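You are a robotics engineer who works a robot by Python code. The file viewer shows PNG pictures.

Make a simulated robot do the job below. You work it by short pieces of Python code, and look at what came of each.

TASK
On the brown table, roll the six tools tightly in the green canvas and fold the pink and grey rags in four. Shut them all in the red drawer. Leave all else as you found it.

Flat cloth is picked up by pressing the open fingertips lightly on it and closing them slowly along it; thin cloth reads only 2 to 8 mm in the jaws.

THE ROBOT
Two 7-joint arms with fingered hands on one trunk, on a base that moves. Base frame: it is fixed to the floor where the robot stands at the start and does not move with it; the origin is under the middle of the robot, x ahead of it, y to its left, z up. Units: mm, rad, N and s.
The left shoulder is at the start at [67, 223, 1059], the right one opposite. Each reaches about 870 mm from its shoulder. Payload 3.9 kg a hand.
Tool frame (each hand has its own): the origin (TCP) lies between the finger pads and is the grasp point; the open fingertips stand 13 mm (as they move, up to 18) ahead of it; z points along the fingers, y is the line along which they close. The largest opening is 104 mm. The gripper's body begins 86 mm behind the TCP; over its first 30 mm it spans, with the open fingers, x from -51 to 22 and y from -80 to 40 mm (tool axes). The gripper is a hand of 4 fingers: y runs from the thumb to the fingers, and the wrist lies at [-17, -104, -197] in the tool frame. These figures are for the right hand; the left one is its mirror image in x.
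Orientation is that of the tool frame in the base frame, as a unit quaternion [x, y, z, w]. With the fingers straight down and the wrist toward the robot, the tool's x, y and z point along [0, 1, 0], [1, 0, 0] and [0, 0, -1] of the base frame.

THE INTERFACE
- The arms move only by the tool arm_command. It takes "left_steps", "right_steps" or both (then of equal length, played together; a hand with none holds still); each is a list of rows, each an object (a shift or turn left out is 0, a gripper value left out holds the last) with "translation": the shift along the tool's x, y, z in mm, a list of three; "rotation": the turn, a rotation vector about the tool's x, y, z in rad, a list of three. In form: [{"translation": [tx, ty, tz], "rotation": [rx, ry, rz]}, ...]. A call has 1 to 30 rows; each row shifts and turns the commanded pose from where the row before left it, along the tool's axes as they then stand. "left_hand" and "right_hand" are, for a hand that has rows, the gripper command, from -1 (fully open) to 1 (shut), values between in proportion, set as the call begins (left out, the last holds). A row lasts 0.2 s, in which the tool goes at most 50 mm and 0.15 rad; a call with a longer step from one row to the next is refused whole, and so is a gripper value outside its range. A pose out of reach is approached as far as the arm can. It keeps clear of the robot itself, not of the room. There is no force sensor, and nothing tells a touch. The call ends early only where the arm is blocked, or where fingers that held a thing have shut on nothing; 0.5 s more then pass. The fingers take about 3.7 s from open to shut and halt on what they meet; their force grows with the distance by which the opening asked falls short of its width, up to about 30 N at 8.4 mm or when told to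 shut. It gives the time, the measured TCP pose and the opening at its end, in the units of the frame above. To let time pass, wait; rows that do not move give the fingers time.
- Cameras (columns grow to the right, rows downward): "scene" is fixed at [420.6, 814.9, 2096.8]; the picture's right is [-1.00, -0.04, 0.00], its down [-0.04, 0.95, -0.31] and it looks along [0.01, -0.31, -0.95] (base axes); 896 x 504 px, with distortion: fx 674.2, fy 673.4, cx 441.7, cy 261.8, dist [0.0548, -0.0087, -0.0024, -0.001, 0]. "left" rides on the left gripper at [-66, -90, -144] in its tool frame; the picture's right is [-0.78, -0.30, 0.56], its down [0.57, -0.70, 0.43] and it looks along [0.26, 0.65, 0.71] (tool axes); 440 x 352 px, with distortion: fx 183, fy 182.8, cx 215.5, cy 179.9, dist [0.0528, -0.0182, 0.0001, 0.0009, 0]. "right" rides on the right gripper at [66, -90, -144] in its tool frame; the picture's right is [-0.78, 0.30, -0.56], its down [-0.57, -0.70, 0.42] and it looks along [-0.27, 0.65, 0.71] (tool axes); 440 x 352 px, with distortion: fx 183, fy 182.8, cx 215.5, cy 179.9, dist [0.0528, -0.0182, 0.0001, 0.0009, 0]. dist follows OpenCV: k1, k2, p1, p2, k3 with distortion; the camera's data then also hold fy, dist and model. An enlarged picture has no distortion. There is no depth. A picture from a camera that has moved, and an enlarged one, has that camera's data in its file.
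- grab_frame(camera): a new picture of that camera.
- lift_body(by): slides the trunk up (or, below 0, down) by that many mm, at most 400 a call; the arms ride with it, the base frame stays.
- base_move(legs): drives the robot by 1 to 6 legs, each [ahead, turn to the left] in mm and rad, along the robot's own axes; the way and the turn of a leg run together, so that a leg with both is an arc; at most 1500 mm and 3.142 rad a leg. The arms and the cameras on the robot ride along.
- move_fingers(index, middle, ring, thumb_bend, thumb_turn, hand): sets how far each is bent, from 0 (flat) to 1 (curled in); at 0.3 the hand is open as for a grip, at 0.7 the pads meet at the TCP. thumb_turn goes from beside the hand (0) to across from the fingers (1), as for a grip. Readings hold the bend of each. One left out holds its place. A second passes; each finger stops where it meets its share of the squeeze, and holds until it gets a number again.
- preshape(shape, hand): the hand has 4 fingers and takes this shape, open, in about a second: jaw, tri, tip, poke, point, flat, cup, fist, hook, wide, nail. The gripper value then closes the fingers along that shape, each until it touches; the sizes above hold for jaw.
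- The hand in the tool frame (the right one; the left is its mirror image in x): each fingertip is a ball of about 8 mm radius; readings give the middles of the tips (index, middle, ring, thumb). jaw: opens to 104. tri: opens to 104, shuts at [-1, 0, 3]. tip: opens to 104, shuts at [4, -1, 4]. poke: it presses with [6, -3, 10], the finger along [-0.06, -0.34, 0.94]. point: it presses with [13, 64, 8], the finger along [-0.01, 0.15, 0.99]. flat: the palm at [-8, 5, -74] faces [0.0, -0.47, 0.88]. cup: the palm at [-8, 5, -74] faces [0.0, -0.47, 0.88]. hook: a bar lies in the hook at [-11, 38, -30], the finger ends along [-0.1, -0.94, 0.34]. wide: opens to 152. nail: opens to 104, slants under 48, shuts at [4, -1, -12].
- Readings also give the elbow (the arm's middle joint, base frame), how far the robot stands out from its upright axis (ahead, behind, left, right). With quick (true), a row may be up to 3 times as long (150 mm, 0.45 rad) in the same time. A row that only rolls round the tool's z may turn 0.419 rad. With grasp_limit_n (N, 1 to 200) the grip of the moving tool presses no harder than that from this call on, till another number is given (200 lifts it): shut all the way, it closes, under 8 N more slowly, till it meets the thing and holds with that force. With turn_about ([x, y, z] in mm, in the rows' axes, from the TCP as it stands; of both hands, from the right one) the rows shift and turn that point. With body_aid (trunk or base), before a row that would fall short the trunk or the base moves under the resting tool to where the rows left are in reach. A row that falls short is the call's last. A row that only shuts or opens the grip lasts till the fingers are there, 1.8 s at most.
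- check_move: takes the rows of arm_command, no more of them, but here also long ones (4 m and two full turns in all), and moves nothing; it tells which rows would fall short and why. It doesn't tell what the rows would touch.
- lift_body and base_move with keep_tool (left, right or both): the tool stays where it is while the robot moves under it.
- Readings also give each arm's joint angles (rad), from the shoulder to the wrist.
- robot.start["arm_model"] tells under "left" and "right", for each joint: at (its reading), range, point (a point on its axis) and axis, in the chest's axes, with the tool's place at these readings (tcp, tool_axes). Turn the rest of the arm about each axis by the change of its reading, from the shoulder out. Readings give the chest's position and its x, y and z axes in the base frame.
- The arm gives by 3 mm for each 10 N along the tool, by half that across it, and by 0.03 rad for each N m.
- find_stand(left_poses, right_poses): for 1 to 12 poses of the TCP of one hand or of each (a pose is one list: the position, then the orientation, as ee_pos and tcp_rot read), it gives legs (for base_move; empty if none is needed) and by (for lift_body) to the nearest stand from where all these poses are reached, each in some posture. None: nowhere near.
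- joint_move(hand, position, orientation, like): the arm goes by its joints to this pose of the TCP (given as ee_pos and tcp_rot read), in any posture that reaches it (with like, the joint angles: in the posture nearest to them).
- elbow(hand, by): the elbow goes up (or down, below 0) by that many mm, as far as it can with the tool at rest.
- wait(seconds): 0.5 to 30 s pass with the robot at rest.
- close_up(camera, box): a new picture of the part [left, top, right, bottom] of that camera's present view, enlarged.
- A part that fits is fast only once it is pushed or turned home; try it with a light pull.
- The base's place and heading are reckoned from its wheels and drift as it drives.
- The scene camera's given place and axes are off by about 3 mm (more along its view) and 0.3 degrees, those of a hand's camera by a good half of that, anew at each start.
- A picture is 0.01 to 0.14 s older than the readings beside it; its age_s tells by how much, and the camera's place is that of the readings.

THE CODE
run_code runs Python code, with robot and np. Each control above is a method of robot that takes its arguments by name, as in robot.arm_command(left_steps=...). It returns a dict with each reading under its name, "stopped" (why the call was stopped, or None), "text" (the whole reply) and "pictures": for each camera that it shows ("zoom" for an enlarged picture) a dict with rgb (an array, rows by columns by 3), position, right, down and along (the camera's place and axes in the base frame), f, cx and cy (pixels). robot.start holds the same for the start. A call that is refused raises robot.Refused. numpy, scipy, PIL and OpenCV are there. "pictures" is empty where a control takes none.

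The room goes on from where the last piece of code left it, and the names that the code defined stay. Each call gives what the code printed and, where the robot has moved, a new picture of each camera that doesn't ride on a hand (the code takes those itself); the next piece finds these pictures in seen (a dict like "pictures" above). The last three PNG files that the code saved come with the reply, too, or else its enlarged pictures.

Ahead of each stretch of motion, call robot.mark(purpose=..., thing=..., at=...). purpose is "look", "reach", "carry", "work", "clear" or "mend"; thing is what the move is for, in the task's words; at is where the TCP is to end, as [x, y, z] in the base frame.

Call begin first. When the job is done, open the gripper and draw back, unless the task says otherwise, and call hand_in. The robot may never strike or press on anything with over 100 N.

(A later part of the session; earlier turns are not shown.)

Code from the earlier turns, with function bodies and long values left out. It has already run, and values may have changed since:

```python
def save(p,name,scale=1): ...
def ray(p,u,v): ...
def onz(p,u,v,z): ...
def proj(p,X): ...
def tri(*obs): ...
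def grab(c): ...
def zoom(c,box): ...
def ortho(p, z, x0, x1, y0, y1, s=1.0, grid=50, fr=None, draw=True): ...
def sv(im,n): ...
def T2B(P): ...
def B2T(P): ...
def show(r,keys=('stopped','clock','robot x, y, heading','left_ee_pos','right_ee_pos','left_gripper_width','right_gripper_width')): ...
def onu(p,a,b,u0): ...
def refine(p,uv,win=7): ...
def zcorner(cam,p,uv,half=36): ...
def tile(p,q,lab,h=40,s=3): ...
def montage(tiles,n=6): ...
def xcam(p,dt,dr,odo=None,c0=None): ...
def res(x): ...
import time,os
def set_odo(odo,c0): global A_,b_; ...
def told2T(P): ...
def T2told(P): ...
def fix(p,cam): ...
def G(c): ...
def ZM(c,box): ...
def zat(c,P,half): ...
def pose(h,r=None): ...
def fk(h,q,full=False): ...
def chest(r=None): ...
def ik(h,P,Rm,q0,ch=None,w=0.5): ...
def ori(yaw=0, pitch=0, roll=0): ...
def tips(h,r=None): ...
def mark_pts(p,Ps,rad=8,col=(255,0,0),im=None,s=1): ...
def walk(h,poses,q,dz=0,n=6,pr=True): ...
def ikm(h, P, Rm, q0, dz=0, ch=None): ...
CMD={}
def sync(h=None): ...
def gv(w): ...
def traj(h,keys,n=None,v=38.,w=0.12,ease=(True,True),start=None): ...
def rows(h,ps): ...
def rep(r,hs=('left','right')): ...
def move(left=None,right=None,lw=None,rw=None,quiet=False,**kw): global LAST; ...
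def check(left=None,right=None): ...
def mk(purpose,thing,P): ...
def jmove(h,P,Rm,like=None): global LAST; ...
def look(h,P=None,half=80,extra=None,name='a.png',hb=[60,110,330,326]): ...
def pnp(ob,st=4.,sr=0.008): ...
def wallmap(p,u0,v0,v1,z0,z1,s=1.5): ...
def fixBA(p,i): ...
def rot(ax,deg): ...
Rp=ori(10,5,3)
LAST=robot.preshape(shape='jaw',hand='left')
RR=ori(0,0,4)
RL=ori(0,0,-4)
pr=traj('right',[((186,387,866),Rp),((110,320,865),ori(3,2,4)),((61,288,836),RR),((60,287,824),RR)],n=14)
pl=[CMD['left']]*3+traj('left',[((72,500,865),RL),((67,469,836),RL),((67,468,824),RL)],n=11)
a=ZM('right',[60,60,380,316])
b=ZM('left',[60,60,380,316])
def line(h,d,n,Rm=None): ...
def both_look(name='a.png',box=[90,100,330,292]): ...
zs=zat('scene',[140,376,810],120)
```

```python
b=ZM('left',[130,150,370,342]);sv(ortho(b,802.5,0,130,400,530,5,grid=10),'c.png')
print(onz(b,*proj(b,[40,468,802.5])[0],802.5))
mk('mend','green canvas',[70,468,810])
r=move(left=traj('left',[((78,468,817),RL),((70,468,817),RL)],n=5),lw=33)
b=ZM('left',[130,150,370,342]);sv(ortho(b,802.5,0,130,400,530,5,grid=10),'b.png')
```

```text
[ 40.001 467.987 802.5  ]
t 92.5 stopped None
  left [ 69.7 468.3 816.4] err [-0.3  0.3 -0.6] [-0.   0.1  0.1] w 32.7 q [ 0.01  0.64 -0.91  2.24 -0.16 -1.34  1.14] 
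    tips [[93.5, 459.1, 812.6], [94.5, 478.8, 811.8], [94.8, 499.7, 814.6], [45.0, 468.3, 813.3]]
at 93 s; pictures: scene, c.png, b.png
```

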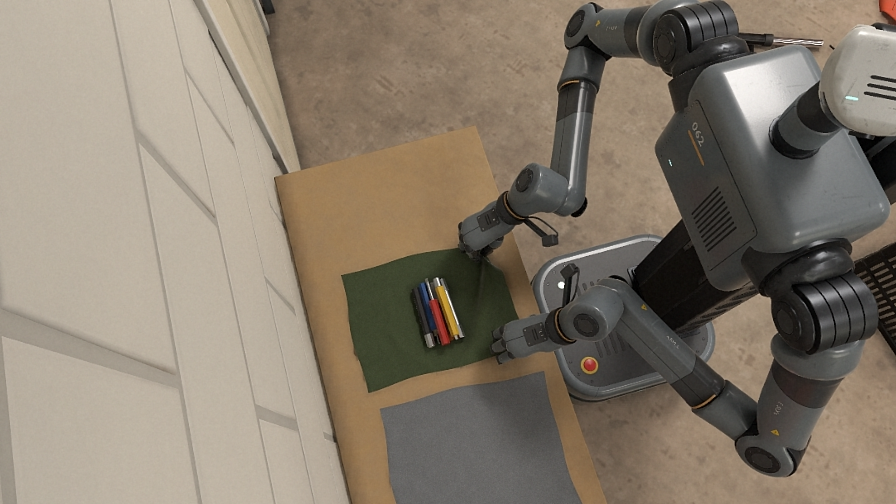

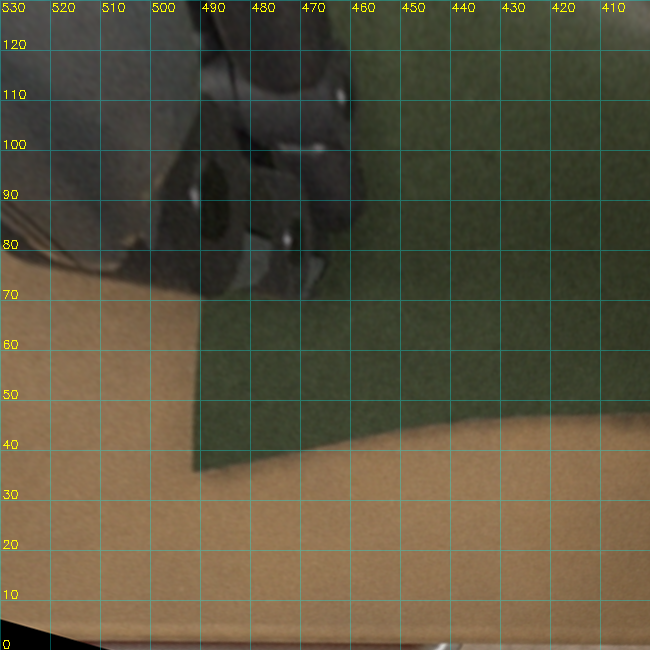

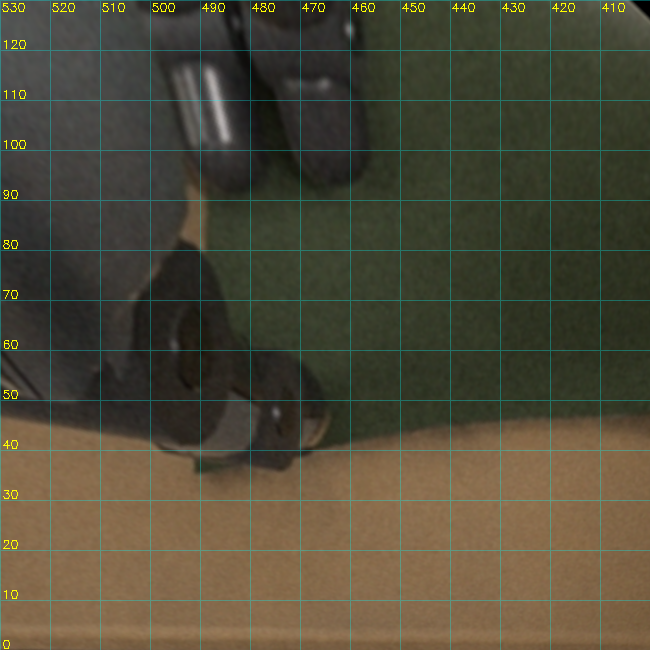

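```python
r=move(left=traj('left',[((69.5,465.5,809.7),RL)],n=2))
ez=pose('left')[0][2]-CMD['left'][0][2]
if ez>1.2:
    r=move(left=line('left',[15,0,0],6)+[(CMD['left'][0]+[15,0,0],RL)]*2,lw=0,grasp_limit_n=12)
print(LAST['left_fingertips'],LAST['right_fingertips'])
both_look();zs=zat('scene',[140,376,810],120);sv(ortho(zs,812,0,280,230,530,3.5,grid=20),'b.png')
```

```text
t 93.3 stopped None
  left [ 69.7 465.6 810.3] err [0.2 0.1 0.6] [0.2 0.1 0. ] w 32.7 q [ 0.    0.64 -0.92  2.22 -0.17 -1.33  1.14] 
    tips [[93.5, 456.3, 806.5], [94.5, 476.0, 805.8], [94.9, 496.9, 808.7], [45.0, 465.6, 807.2]]
[[-9.0, 23.8, 4.4], [10.7, 24.8, 3.8], [31.4, 25.2, -0.5], [0.3, -24.7, 3.1]] [[6.7, 6.0, 5.0], [-10.9, 4.3, 4.6], [-28.9, 0.5, 0.1], [-0.2, -8.2, 4.3]]
at 93 s; pictures: scene, a.png, b.png
```

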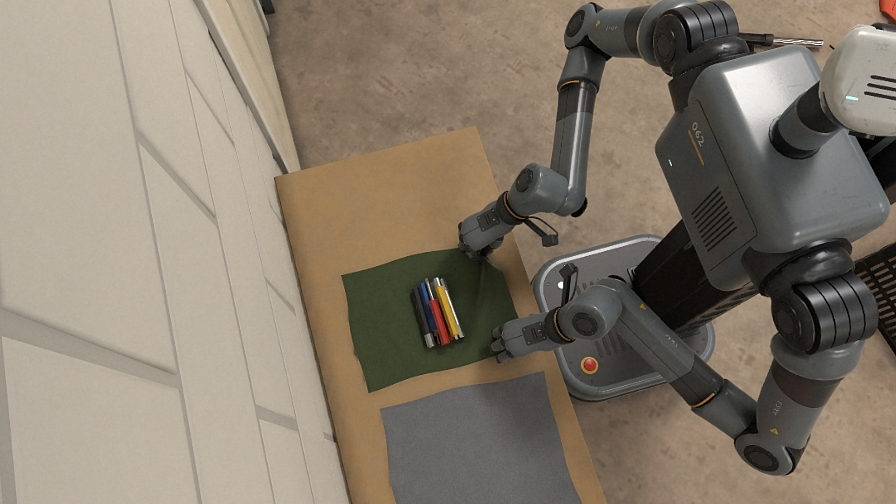

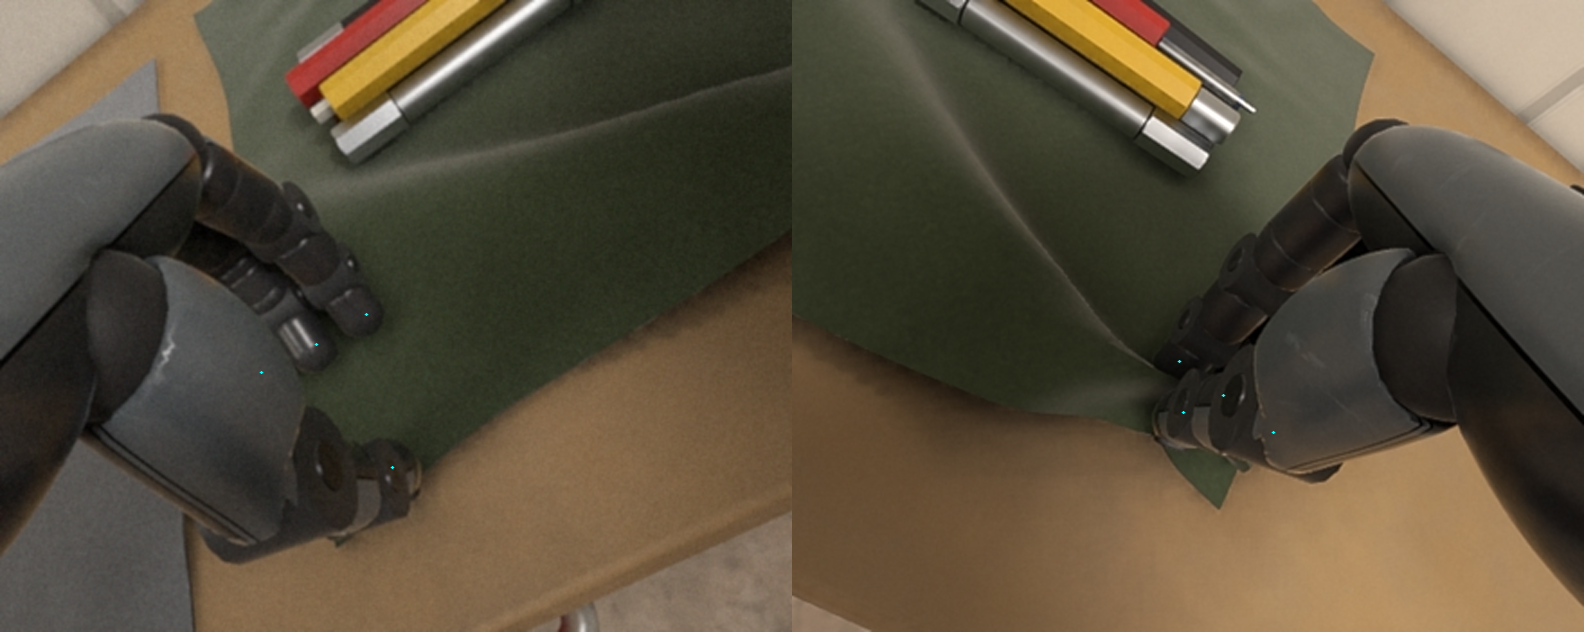

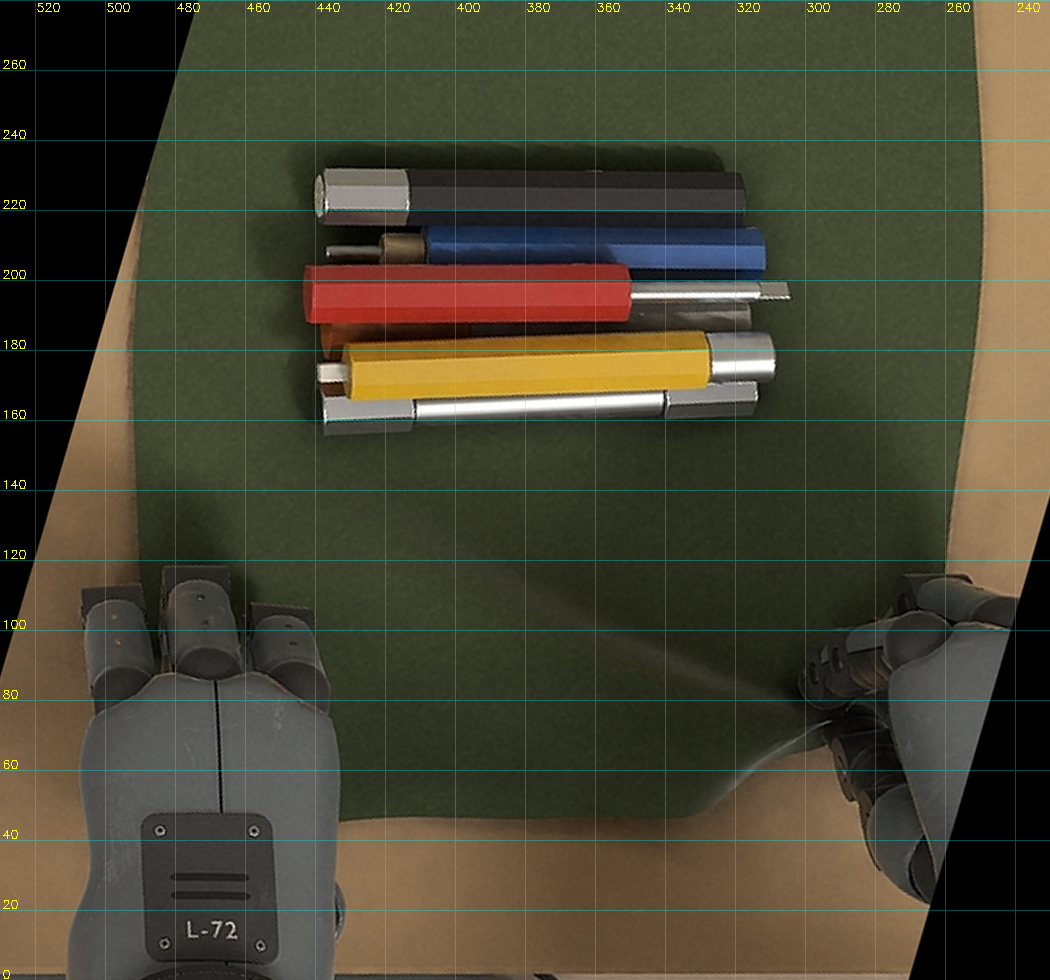

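```python
r=move(left=traj('left',[((69.5,465.5,807.8),RL)],n=1))
r=move(left=line('left',[15,0,0],6)+[(CMD['left'][0]+[15,0,0],RL)]*2,lw=0,grasp_limit_n=12)
print(LAST['left_fingertips'],LAST['right_fingertips'])
both_look();zs=zat('scene',[140,376,810],120);sv(ortho(zs,812,0,280,230,530,3.5,grid=20),'b.png')
```

```text
t 93.8 stopped None
  left [ 69.7 466.  809.5] err [0.2 0.5 1.7] [ 0.1 -0.1  0. ] w 34.0 q [ 0.    0.64 -0.92  2.22 -0.17 -1.33  1.14] 
    tips [[93.5, 456.7, 805.7], [93.6, 476.9, 805.8], [94.9, 497.3, 807.9], [45.0, 466.0, 806.4]]
t 95.8 stopped None
  left [ 85.  465.2 810.2] err [ 0.5 -0.3  2.4] [-0.   0.1  0. ] w 0.0 q [ 0.04  0.62 -0.9   2.18 -0.14 -1.32  1.13] 
    tips [[89.2, 457.6, 806.8], [89.7, 475.4, 805.0], [86.8, 494.5, 808.0], [74.2, 464.9, 806.9]]
[[-7.3, 4.2, 3.9], [10.6, 4.7, 4.5], [29.4, 1.8, 0.1], [0.0, -10.8, 3.3]] [[6.7, 6.0, 5.0], [-10.9, 4.3, 4.6], [-28.9, 0.5, 0.1], [-0.2, -8.2, 4.3]]
at 96 s; pictures: scene, a.png, b.png
```

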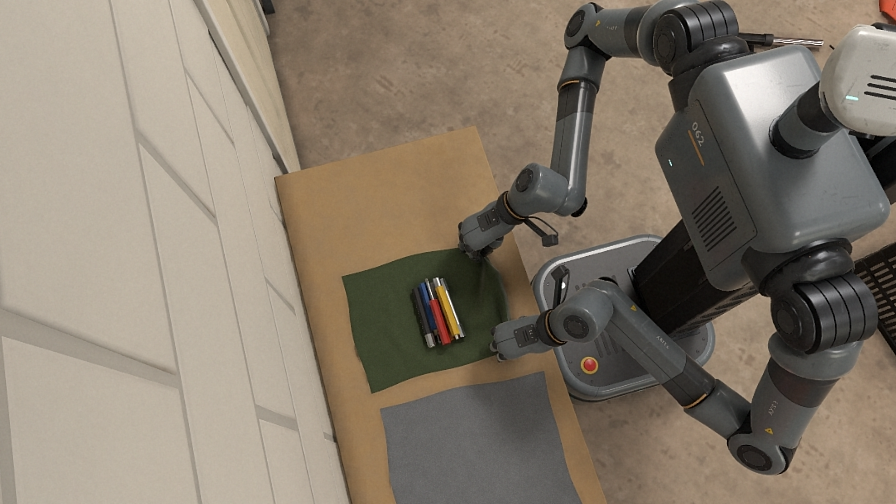

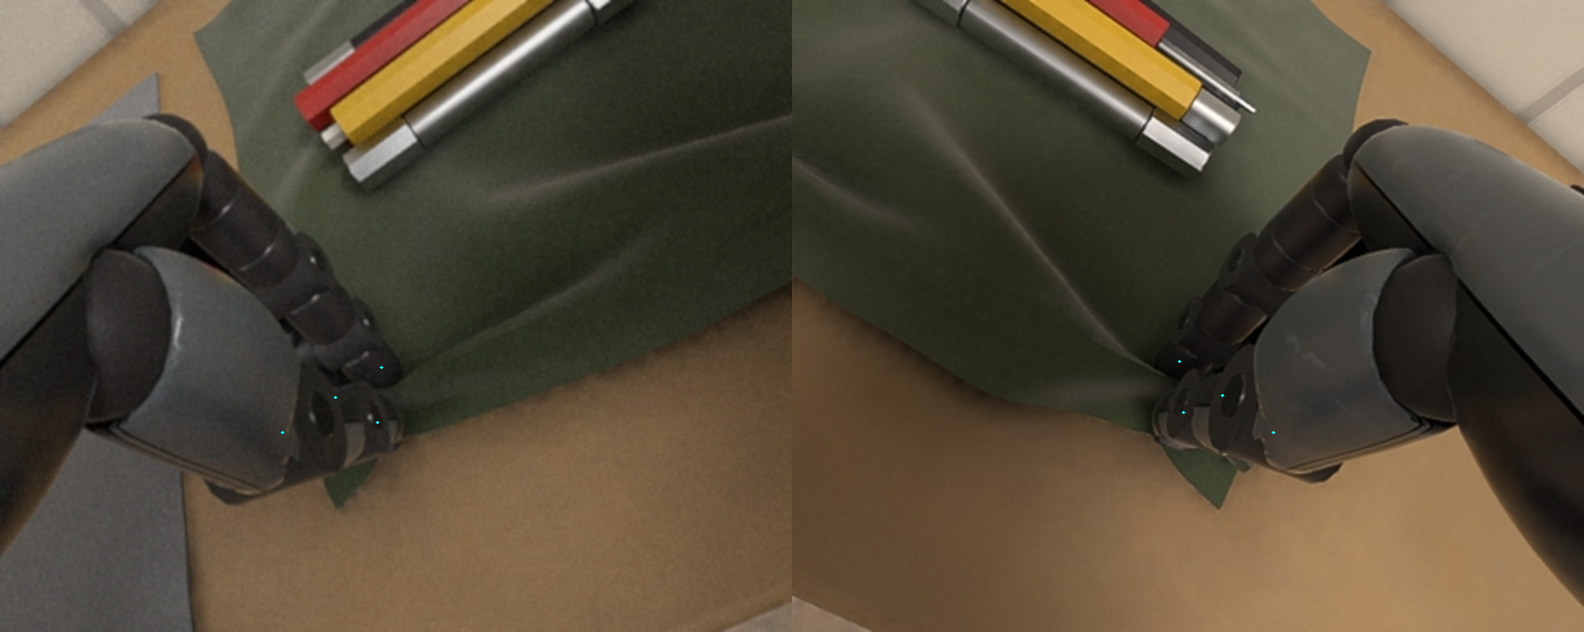

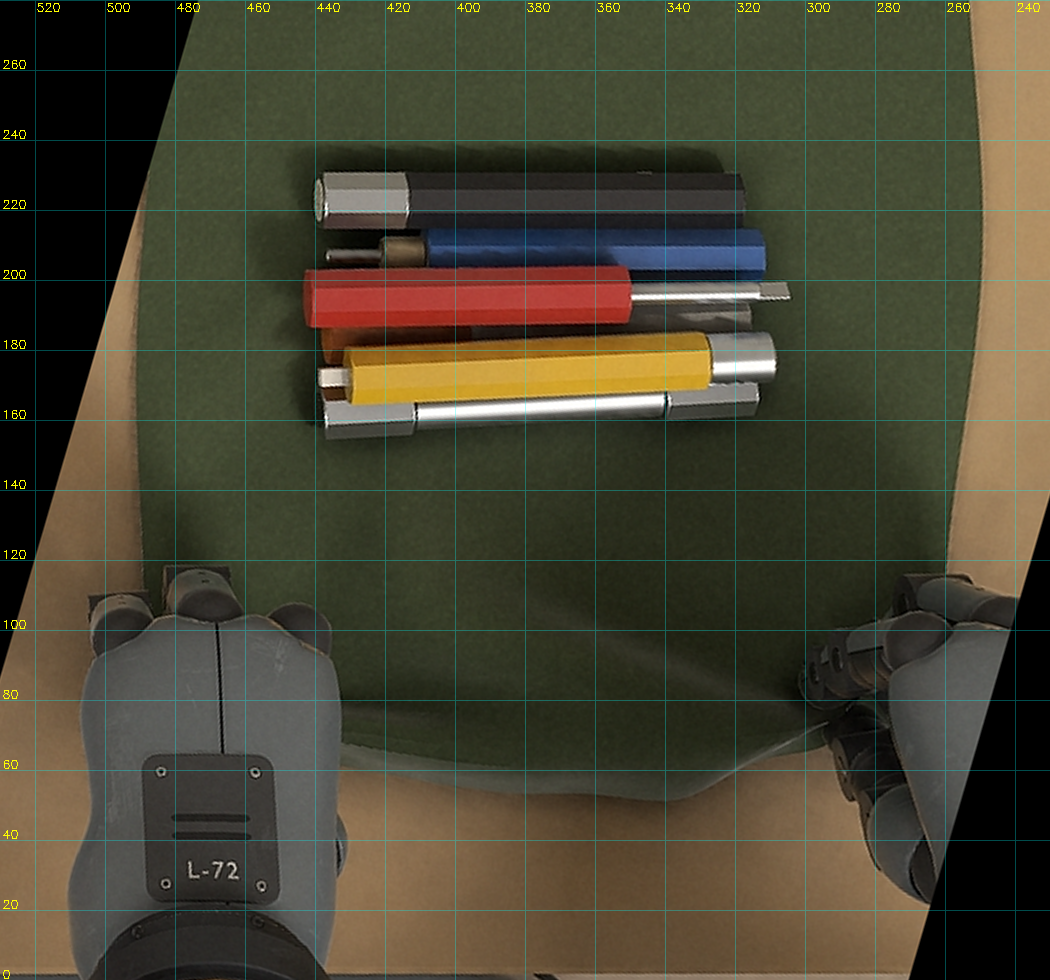

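```python
DL=np.array([3.5,0,-4.0])
def pair(keys,n=None,roll=4,**kw):
    # keys: (u,z,pitch,v_left,v_right) of the true TCPs
    kl=[(np.array([u,vl,z])+DL,rot('y',p)@ori(0,0,-roll)) for u,z,p,vl,vr in keys]
    kr=[(np.array([u,vr,z]),rot('y',p)@ori(0,0,roll)) for u,z,p,vl,vr in keys]
    if n is None: n=max(len(traj('left',kl,**kw)),len(traj('right',kr,**kw)))
    return traj('left',kl,n=n,**kw),traj('right',kr,n=n,**kw)
pl,pr=pair([(85,835,3,467,285),(108,862,10,469,283),(152,886,20,470,282),(195,881,30,470,282),(215,860,38,470,282),(223,843,42,470,282)],v=20,w=.08)
print(len(pl));check(pl,pr)
mk('work','green canvas',[195,282,881])
pl,pr=pair([(85,835,3,467,285),(108,862,10,469,283),(152,886,20,470,282),(193,881,30,470,282)],v=20,w=.08)
r=move(pl,pr)
both_look();zs=zat('scene',[170,376,840],120);save(zs,'b.png',1.5)
```

```text
13
every row is in reach
left fingertips at the last pose, as now bent (base frame): [[420.0, 605.0, 833.0], [413.0, 621.0, 833.0], [406.0, 638.0, 837.0], [407.0, 608.0, 843.0]]
right fingertips at the last pose, as now bent (base frame): [[474.0, 439.0, 836.0], [478.0, 422.0, 836.0], [484.0, 404.0, 841.0], [467.0, 429.0, 845.0]]
t 98.3 stopped None
  left [196.7 468.4 878. ] err [ 0.2 -1.6  1. ] [-0.1  0.2 -0.1] w 0.0 q [ 0.6   0.4  -0.58  1.7   0.66 -1.79  0.86] 
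    tips [[198.6, 460.8, 873.0], [198.2, 478.6, 871.1], [195.8, 496.9, 876.7], [187.1, 468.0, 879.3]]
  right [191.7 283.4 882.1] err [-1.3  1.4  1.1] [0.5 0.  0.3] w 0.0 q [ 0.66  0.57 -0.7   1.75  0.83 -1.7   0.92] 
    tips [[194.6, 290.5, 875.3], [192.8, 272.9, 875.2], [191.2, 254.6, 879.7], [182.5, 283.5, 882.5]]
at 98 s; pictures: scene, a.png, b.png
```

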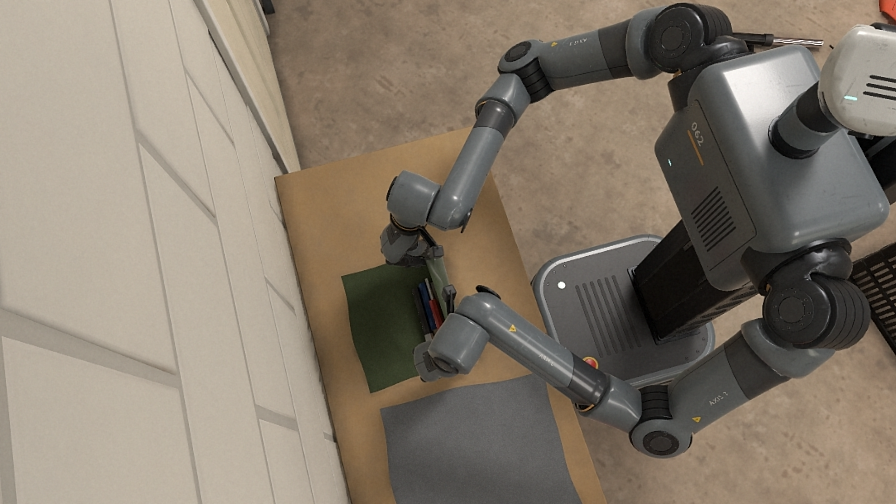

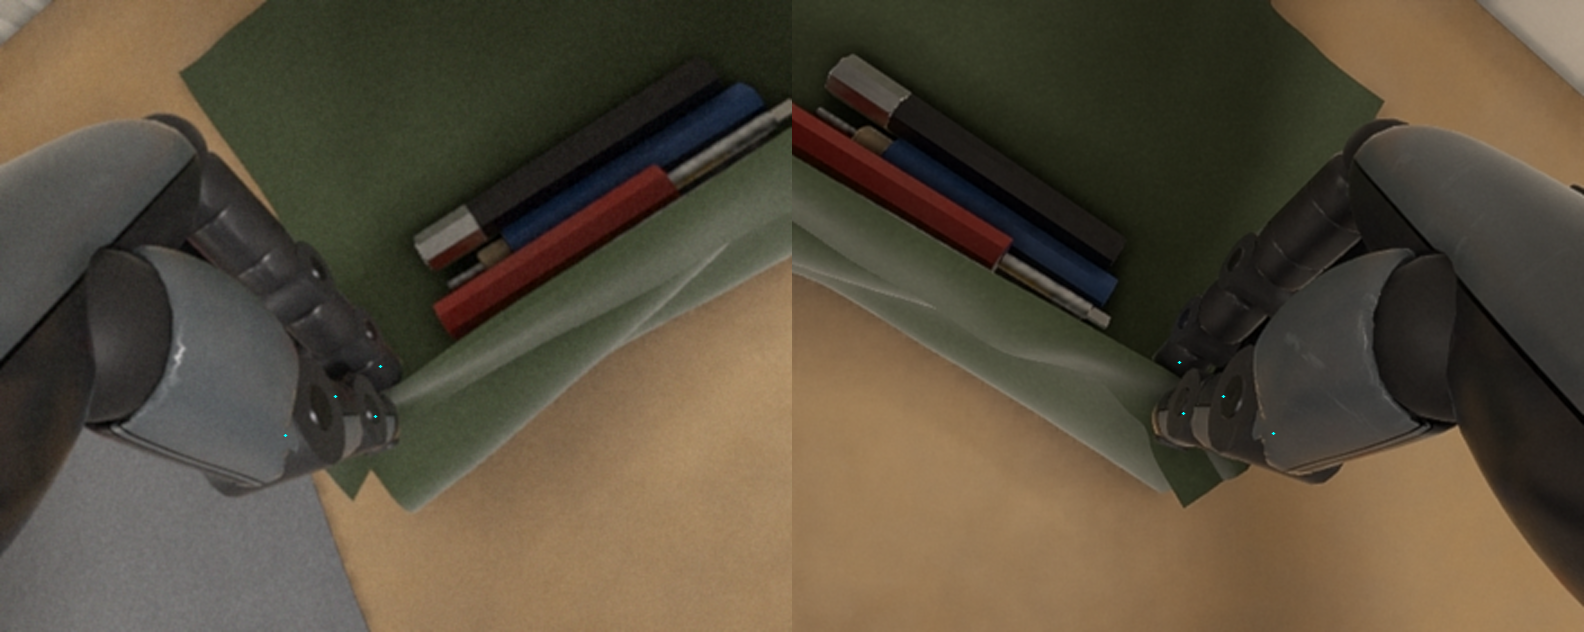

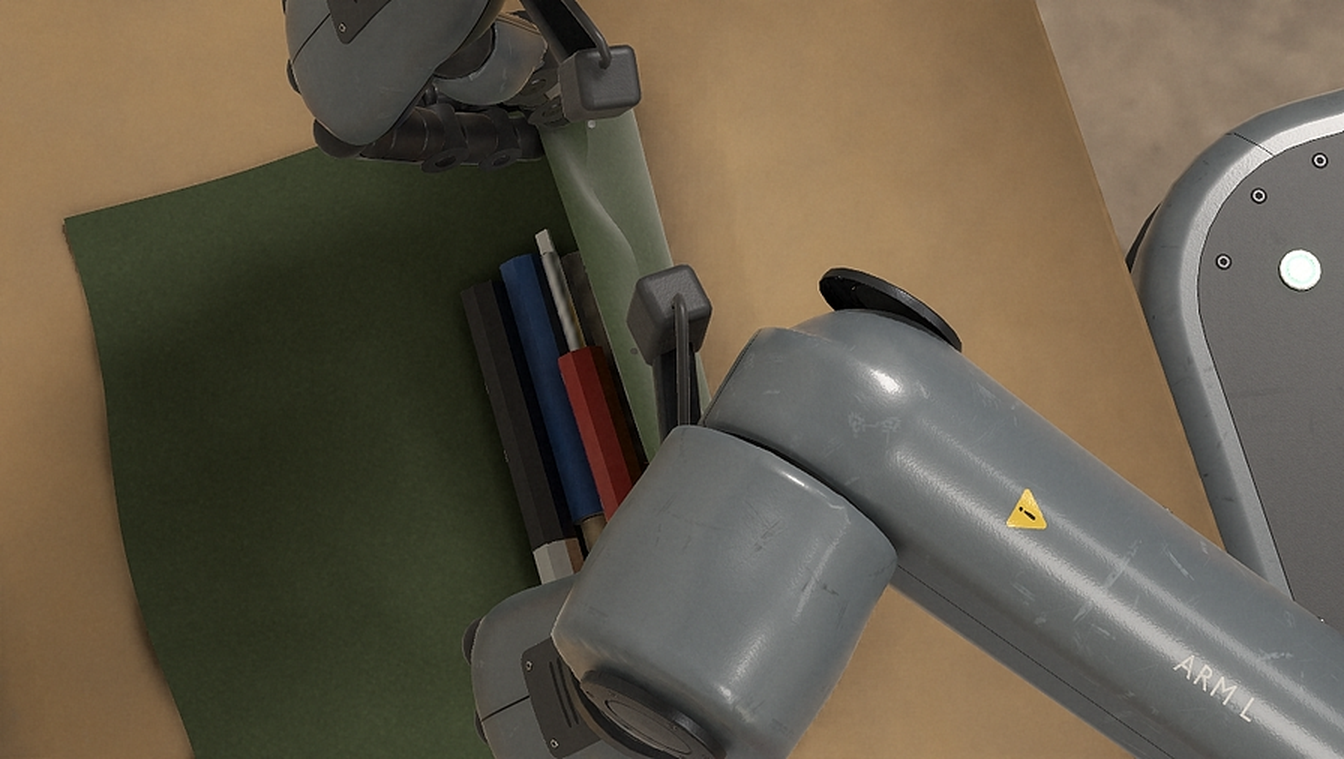

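```python
mk('work','green canvas',[224,284,836])
pl,pr=pair([(213,862,37,468.5,283.5),(224,836,42,468,284)],v=14,w=.08)
r=move(pl,pr)
both_look();zs=zat('scene',[190,376,830],100);save(zs,'b.png',1.5)
```

```text
t 100.0 stopped None
  left [228.6 467.4 832.1] err [ 1.1 -0.6  0.1] [-0.3 -0.2 -0.1] w 0.0 q [ 0.77  0.3  -0.6   1.24  0.78 -1.74  0.73] 
    tips [[229.5, 459.8, 826.8], [228.7, 477.6, 825.0], [227.5, 495.9, 830.9], [219.5, 467.1, 835.3]]
  right [223.8 284.3 835.8] err [-0.2  0.3 -0.2] [0.1 0.1 0.4] w 0.0 q [ 0.83  0.42 -0.74  1.28  0.96 -1.68  0.75] 
    tips [[225.1, 291.3, 828.4], [223.4, 273.7, 828.9], [222.9, 255.5, 833.9], [214.8, 284.3, 838.1]]
at 100 s; pictures: scene, a.png, b.png
```

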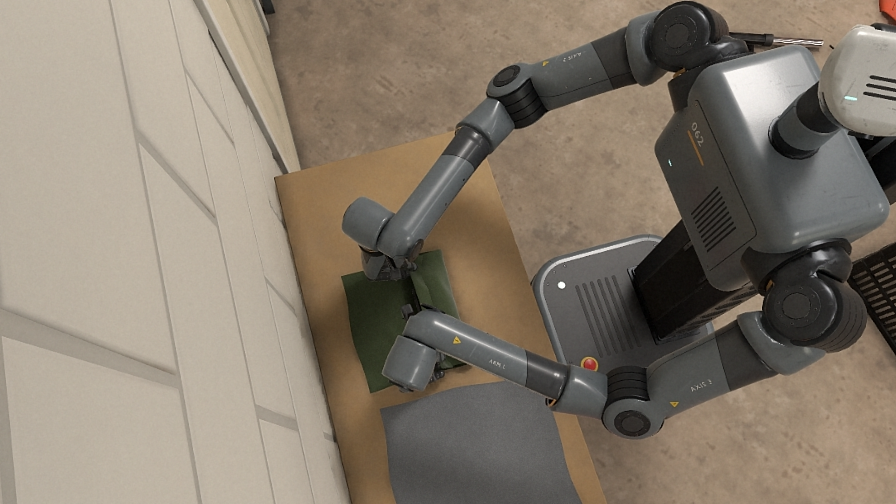

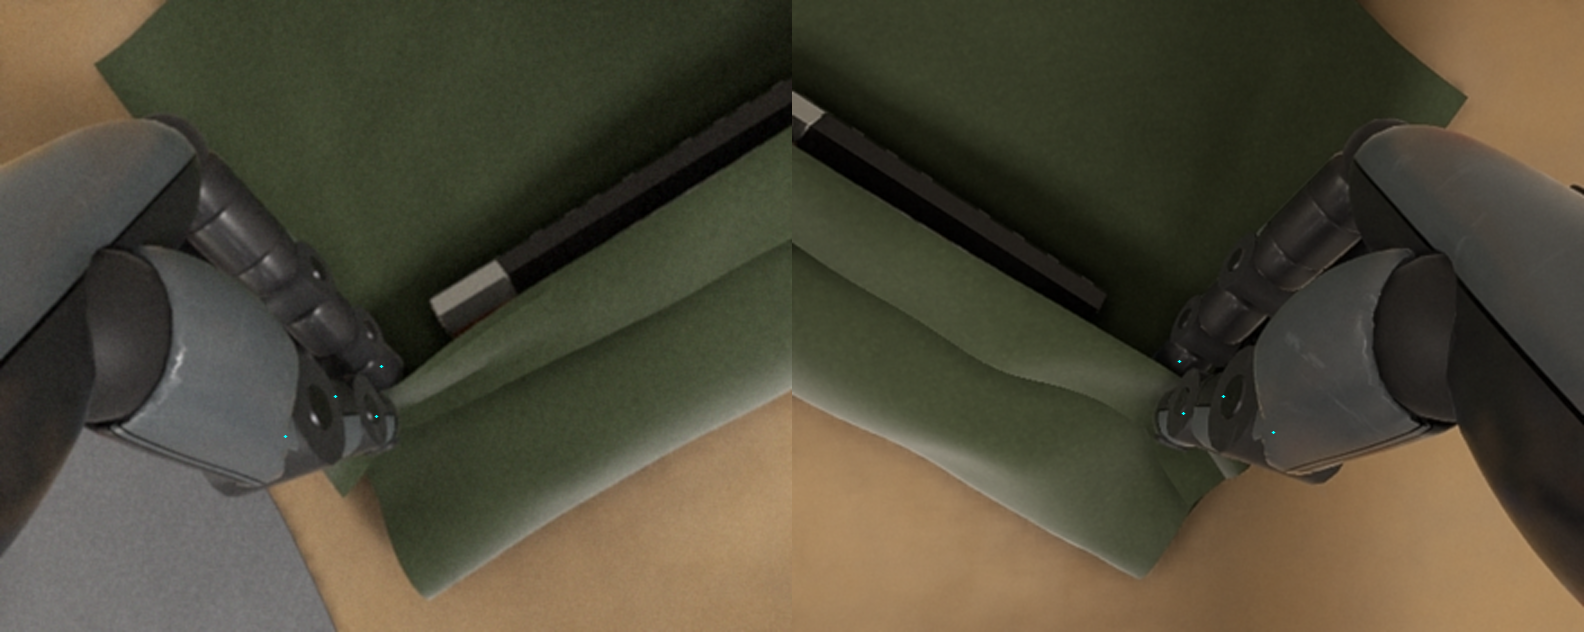

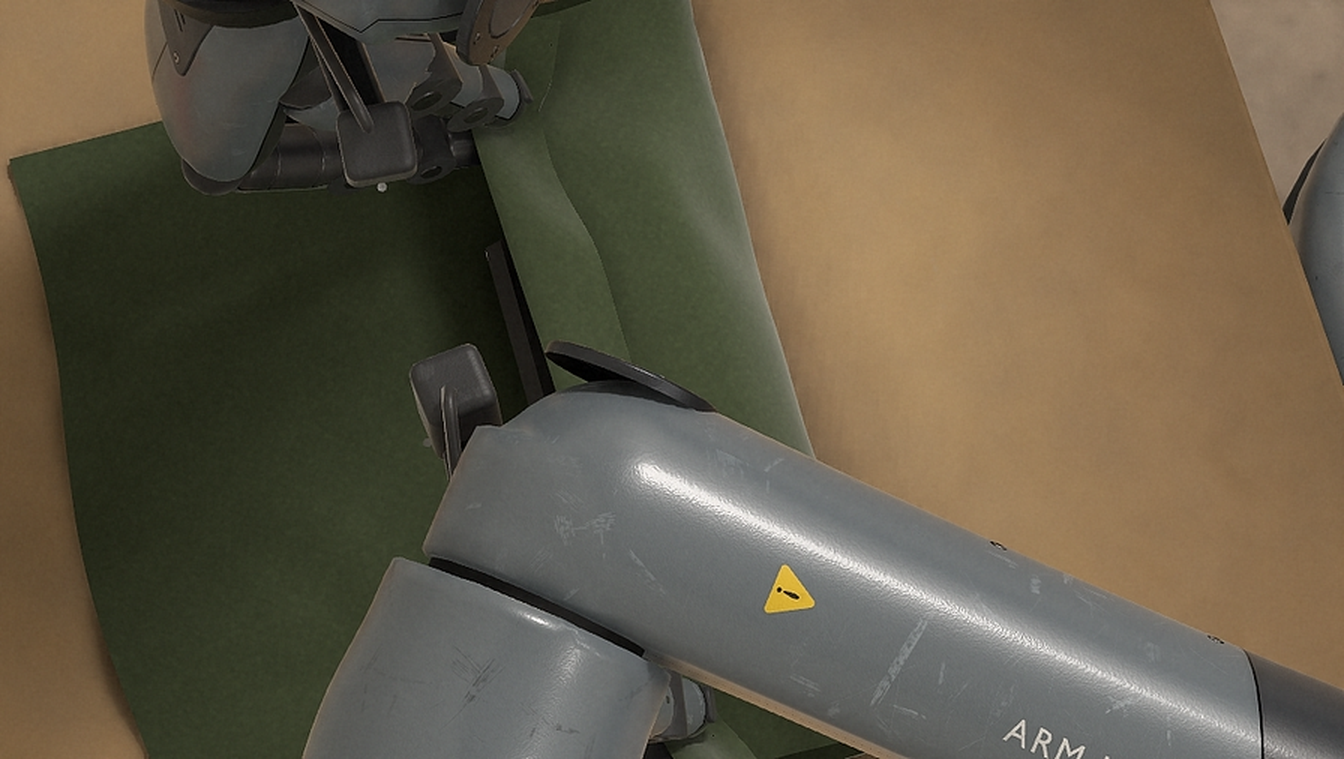

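```python
a=ZM('right',[30,90,330,330]);b=ZM('left',[110,90,410,330])
sv(np.hstack([ortho(b,822,120,280,370,520,4.5,grid=10),ortho(a,825,120,280,230,380,4.5,grid=10)]),'a.png')
sv(ortho(zs,818,120,280,230,400,5,grid=10),'b.png');print(a['position'],b['position'])
```

```text
[ 255.905  339.616 1006.2  ] [ 260.441  412.207 1002.5  ]
at 100 s; pictures: a.png, b.png
```

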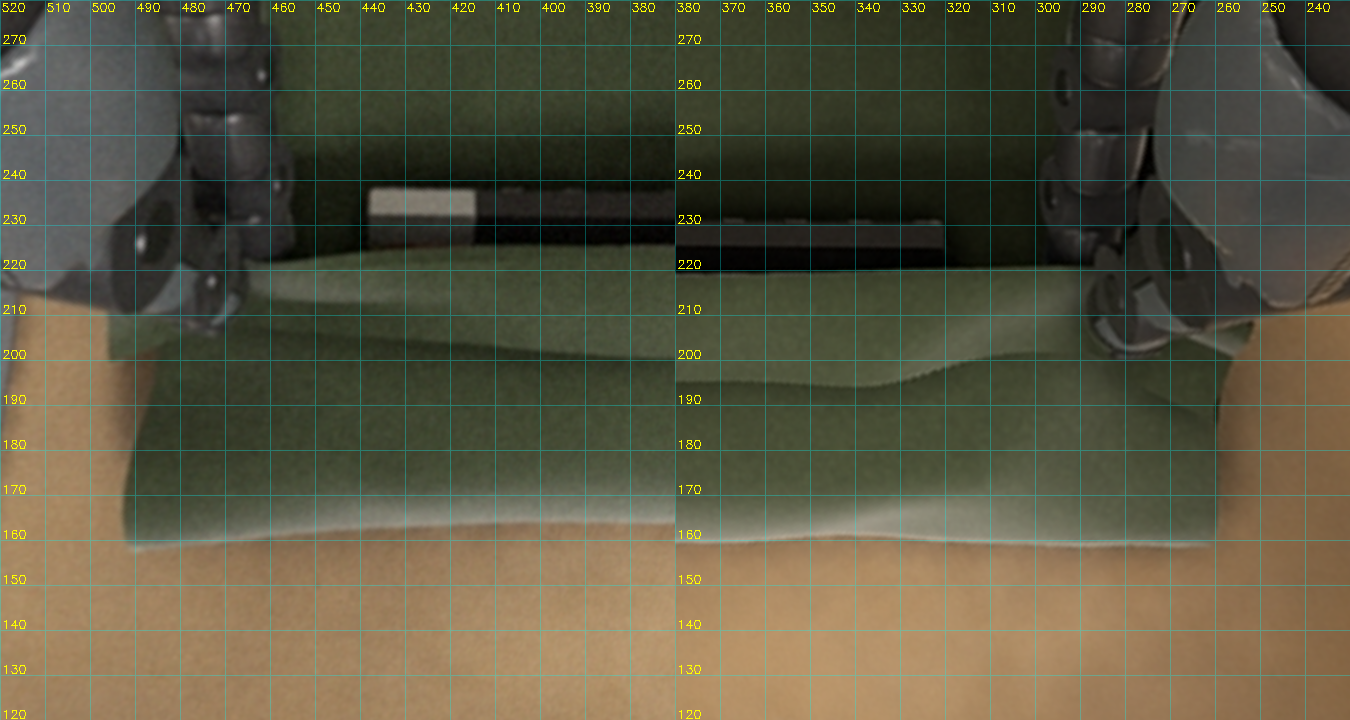

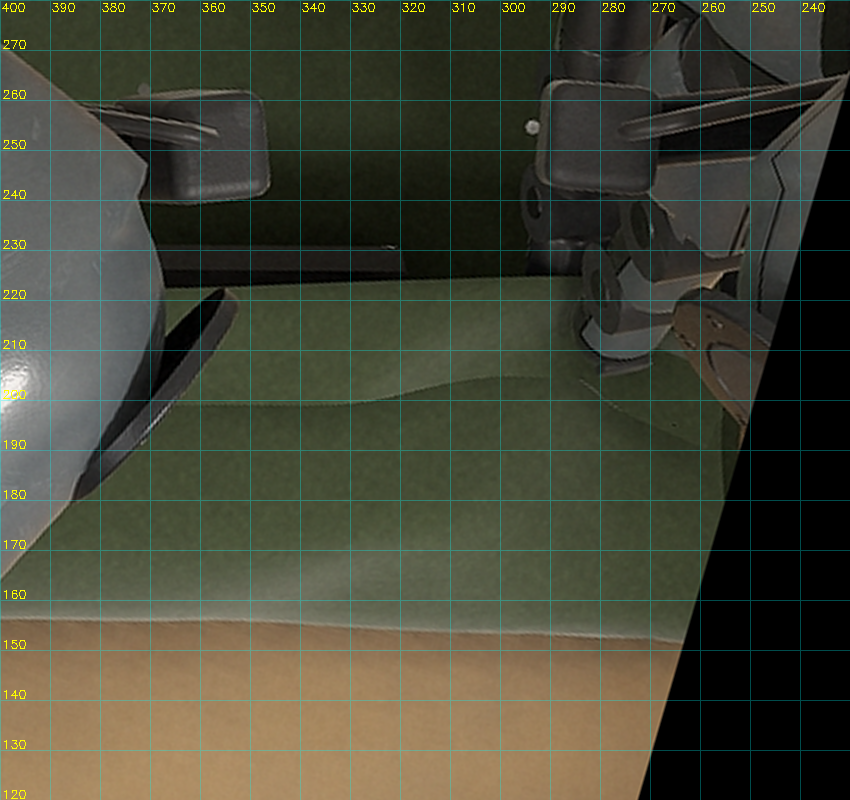

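```python
src='''
import numpy as np
from PIL import Image, ImageDraw
class Sim:
    # units mm, g, s ; force in g*mm/s^2 (1e6 = 1 N)
    def __init__(s,X,C,mu=dict(ct=.6,cc=.6,rc=.6,rr=.4,fc=1.2),c=9.,m=35.,th=1.0):
        s.X=np.array(X,float);s.N=len(X);s.l=np.linalg.norm(np.diff(s.X,axis=0),axis=1).mean();s.V=np.zeros_like(s.X)
        s.C=np.array(C,float);s.A=np.zeros(len(C));s.VC=np.zeros_like(s.C);s.W=np.zeros(len(C))
        s.mu=mu;s.th=th;s.r=8.35;s.M=np.ones(len(C))*m;s.I=s.M*s.r**2/2*2
        s.mg=28./s.N;s.mi=s.mg*3;s.B=s.mg/s.l*9810*c**3
        s.k=4e6;s.ks=3e7;s.dt=2.2e-4;s.F=np.array([[-500.,500]]*2);s.F0=s.F.copy();s.rf=7.;s.t=0
        N=s.N;s.sg=np.zeros(N);s.sr=np.zeros((N,len(C)));s.sf=np.zeros((N,2));s.srr=np.zeros((len(C),len(C)));s.scc={};s.Scc=np.zeros((N,N-1));s.roll=np.zeros(len(C));s.ff=np.zeros((2,2))
        i,j=np.meshgrid(np.arange(N),np.arange(N-1),indexing='ij');s.far=(j<i-2)|(j>i+1);s.cnt=0
    def fr(s,S,vt,fn,mu,k):
        S+=vt*s.dt;lim=mu*fn/k;np.clip(S,-lim,lim,out=S);return np.clip(-k*S-300*vt,-mu*fn,mu*fn)
    def step(s,VF):
        X,V,C,VC,W=s.X,s.V,s.C,s.VC,s.W;mu=s.mu;k=s.k;N=s.N
        f=np.zeros_like(X);f[:,1]-=s.mg*9810;f-=V*s.mi*12
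        E=X[1:]-X[:-1];L=np.hypot(E[:,0],E[:,1]);T=E/L[:,None]
        t=(s.ks*.45*(L-s.l)+600*((V[1:]-V[:-1])*T).sum(1))[:,None]*T;f[:-1]+=t;f[1:]-=t
        an=np.arctan2(T[:-1,0]*T[1:,1]-T[:-1,1]*T[1:,0],(T[:-1]*T[1:]).sum(1));Mo=s.B/s.l*an
        Nn=np.stack([-T[:,1],T[:,0]],1)/L[:,None];dm=np.zeros(N-1);dm[:-1]+=Mo;dm[1:]-=Mo;g=dm[:,None]*Nn;f[1:]+=g;f[:-1]-=g
        pen=s.th-X[:,1];fn=np.where(pen>0,np.maximum(k*pen-900*V[:,1],0),0);f[:,1]+=fn;f[:,0]+=s.fr(s.sg,V[:,0],fn,mu['ct'],k*.5)
        fc=np.zeros_like(C);fc[:,1]-=s.M*9810;fc-=VC*s.M[:,None]*8;tq=np.zeros(len(C));load=np.zeros(len(C))
        D=X[:,None]-C[None];d=np.hypot(D[...,0],D[...,1]);n=D/d[...,None];pen=s.r+s.th-d;Vr=V[:,None]-VC[None]
        fn=np.where(pen>0,np.maximum(k*pen-900*(Vr*n).sum(2),0),0);tt=np.stack([-n[...,1],n[...,0]],2)
        ft=s.fr(s.sr,(Vr*tt).sum(2)-W*s.r,fn,mu['rc'],k*.5);g=fn[...,None]*n+ft[...,None]*tt;f+=g.sum(1);fc-=g.sum(0);tq-=ft.sum(0)*s.r;load+=fn.sum(0)
        D=C[:,None]-C[None];d=np.hypot(D[...,0],D[...,1])+np.eye(len(C))*99;n=D/d[...,None];pen=2*s.r-d;Vr=VC[:,None]-VC[None]
        fn=np.where(pen>0,np.maximum(3e7*pen-2e4*(Vr*n).sum(2),0),0);tt=np.stack([-n[...,1],n[...,0]],2)
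        ft=s.fr(s.srr,(Vr*tt).sum(2)-(W[:,None]+W[None])*s.r,fn,mu['rr'],1e7);fc+=(fn[...,None]*n+ft[...,None]*tt).sum(1);tq-=ft.sum(1)*s.r;load+=fn.sum(1)
        pen=s.r-C[:,1];fc[:,1]+=np.where(pen>0,3e7*pen,0)
        s.roll+=W*s.dt;lim=np.minimum(load*.6,s.M*9810*2.5)*1.6/2e7;np.clip(s.roll,-lim,lim,out=s.roll);tq-=2e7*s.roll+W*s.I*20
        # fingers: capsules from the tip F along direction U
        D=X[:,None]-s.F[None];a=np.clip((D*s.U[None]).sum(2),0,40);D=D-a[...,None]*s.U[None]
        d=np.hypot(D[...,0],D[...,1]);n=D/d[...,None];pen=s.rf+s.th-d;Vr=V[:,None]-VF[None]
        fn=np.where(pen>0,np.maximum(k*pen-900*(Vr*n).sum(2),0),0);tt=np.stack([-n[...,1],n[...,0]],2)
        ft=s.fr(s.sf,(Vr*tt).sum(2),fn,mu['fc'],k*.5);g=fn[...,None]*n+ft[...,None]*tt;f+=g.sum(1);s.ff=-g.sum(0)
        D=C[:,None]-s.F[None];a=np.clip((D*s.U[None]).sum(2),0,40);D=D-a[...,None]*s.U[None];d=np.hypot(D[...,0],D[...,1]);g=(np.maximum(s.rf+s.r-d,0)*1e7/d)[...,None]*D;fc+=g.sum(1);s.ff-=g.sum(0)
        if s.cnt%20==0:
            Mi=(X[1:]+X[:-1])/2;s.pi,s.pj=np.nonzero((np.hypot(X[:,None,0]-Mi[None,:,0],X[:,None,1]-Mi[None,:,1])<s.l/2+2*s.th+2.5)&s.far)
        s.cnt+=1
        if len(s.pi):
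            i,j=s.pi,s.pj;a0=((X[i]-X[j])*T[j]).sum(1)/L[j];a=np.clip(a0,0,1)[:,None];D=X[i]-X[j]-a*E[j];d=np.hypot(D[:,0],D[:,1])+1e-9;n=D/d[:,None];pen=2*s.th-d
            Vr=V[i]-V[j]*(1-a)-V[j+1]*a;fn=np.where(pen>0,np.maximum(k*.6*pen-300*(Vr*n).sum(1),0),0);tt=np.stack([-n[:,1],n[:,0]],1)
            S=s.Scc[i,j];ft=s.fr(S,(Vr*tt).sum(1),fn,mu['cc'],k*.25);s.Scc[i,j]=S
            g=fn[:,None]*n+ft[:,None]*tt
            for q in (0,1): f[:,q]+=np.bincount(i,g[:,q],N)-np.bincount(j,g[:,q]*(1-a[:,0]),N)-np.bincount(j+1,g[:,q]*a[:,0],N)
        V+=f/s.mi*s.dt;X+=V*s.dt;VC+=fc/s.M[:,None]*s.dt;C+=VC*s.dt;W+=tq/s.I*s.dt;s.A+=W*s.dt;s.t+=s.dt
    U=np.array([[0,1.],[0,1.]])
    def go(s,F,T,pitch=None,jump=False):
        F=np.array(F,float)
        if jump: s.F=F.copy();s.F0=F.copy()
        n=int(T/s.dt);dF=(F-s.F0)/n;U0=s.U.copy()
        U1=U0 if pitch is None else np.array([[np.sin(np.radians(p)),np.cos(np.radians(p))] for p in pitch])
        if jump: U0=U1
        mx=0
        for i in range(n):
            s.F0=s.F0+dF;u=U0+(U1-U0)*(i/n);s.U=u/np.hypot(u[:,0],u[:,1])[:,None]
            VF=np.clip(((s.F0-s.F)*s.kf+s.ff)/6e4,-400,400);s.F=s.F+VF*s.dt;s.step(VF);mx=max(mx,np.abs(s.ff).max())
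        return mx/1e6
    kf=1.5e6
    def img(s,x0=120,x1=380,sc=1.7,lab=''):
        im=Image.new('RGB',(int((x1-x0)*sc),int(80*sc)),'white');d=ImageDraw.Draw(im);P=lambda p:((p[0]-x0)*sc,(76-p[1])*sc)
        d.line([P((x0,0)),P((x1,0))],fill='brown')
        for c,col in zip(s.C,['gray','orange','blue','black','gold','red']): d.ellipse([P(c+[-s.r,s.r]),P(c+[s.r,-s.r])],fill=col)
        for c,u in zip(s.F,s.U): d.ellipse([P(c+[-7,7]),P(c+[7,-7])],fill='lightblue');d.line([P(c),P(c+40*u)],fill='lightblue',width=int(14*sc))
        d.line([P(p) for p in s.X],fill='green',width=2);d.ellipse([P(s.X[0]+[-1.5,1.5]),P(s.X[0]+[1.5,-1.5])],fill='magenta')
        c=s.C.mean(0);a=np.unwrap(np.arctan2(s.X[:,1]-c[1],s.X[:,0]-c[0]));d.text((2,2),lab+' w=%.2f'%((a[-1]-a[0])/2/np.pi),fill='black');return np.array(im)
def resample(P,L=333.,N=84):
    P=np.array(P,float);d=np.concatenate([[0],np.cumsum(np.linalg.norm(np.diff(P,axis=0),axis=1))]);t=np.linspace(0,L,N)
    return np.stack([np.interp(t,d,P[:,0]),np.interp(t,d,P[:,1])],1)
def arc(c,r,a0,a1): return [(c[0]+r*np.cos(a),c[1]+r*np.sin(a)) for a in np.radians(np.linspace(a0,a1,8))]
def start(hem=False,**kw):
    C=[(166.5,10.3),(186,10.3),(206.3,10.3),(223.2,10.3),(176.2,23.9),(196.2,23.6)]
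    back=arc(C[5],9.5,65,90)+arc(C[4],9.5,90,145)+arc(C[0],9.4,145,270)+[(500,1)]
    if hem: P=[(201,38),(218,30)]+arc((221,26),3.5,65,-115)[1:-1]+[(218,23.8)]+back
    else: P=[(246,1.+2.05),(238,4)]+arc(C[3],9.5,0,65)+back
    return Sim(resample(P),C,**kw)
'''
open('sim2d.py','w').write(src)
import importlib,sys
if '.' not in sys.path: sys.path.insert(0,'.')
import sim2d;importlib.reload(sim2d)
t=time.time();ims=[]
for hem in (False,True):
    s=sim2d.start(hem);ims.append(s.img());s.go(s.F,0.6);ims.append(s.img())
print(time.time()-t);sv(montage(ims,2),'a.png')
```

```text
3.6021008491516113
at 100 s; pictures: a.png
```

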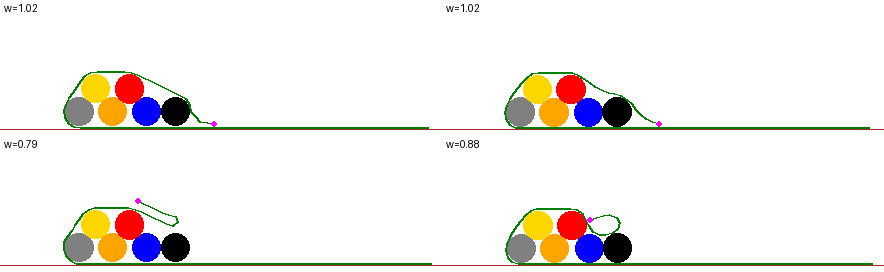

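```python
MUS=dict(mid=dict(ct=.6,cc=.6,rc=.6,rr=.4,fc=1.2),low=dict(ct=.4,cc=.25,rc=.3,rr=.3,fc=1.0),high=dict(ct=.8,cc=1.,rc=1.,rr=.8,fc=1.5))
def play(s,keys,T=.45):
    ims=[]
    for k in keys:
        F=np.array(k[:4],float).reshape(2,2);d=F[1]-F[0];p=np.degrees(np.arctan2(-d[1],d[0])) if len(k)<5 else k[4]
        mx=s.go(F,T,pitch=(p-28,p+22),jump=(s.t==0 or s.F[0,0]<0));ims.append(s.img(lab='%.1fN'%mx,x1=340,sc=1.3))
    return ims
keys=[(147,30,245,30),(147,8,245,9),(155,8,232,9),(172,12,230,9),(186,30,232,9),(203,45,240,9),(222,52,265,9),(235,80,290,40)]
t=time.time();cols=[]
for n,mu in MUS.items():
    s=sim2d.start(False,mu=mu);cols.append(np.vstack(play(s,keys)))
print(time.time()-t);sv(np.hstack(cols),'a.png')
```

```text
37.41319513320923
at 100 s; pictures: a.png
```

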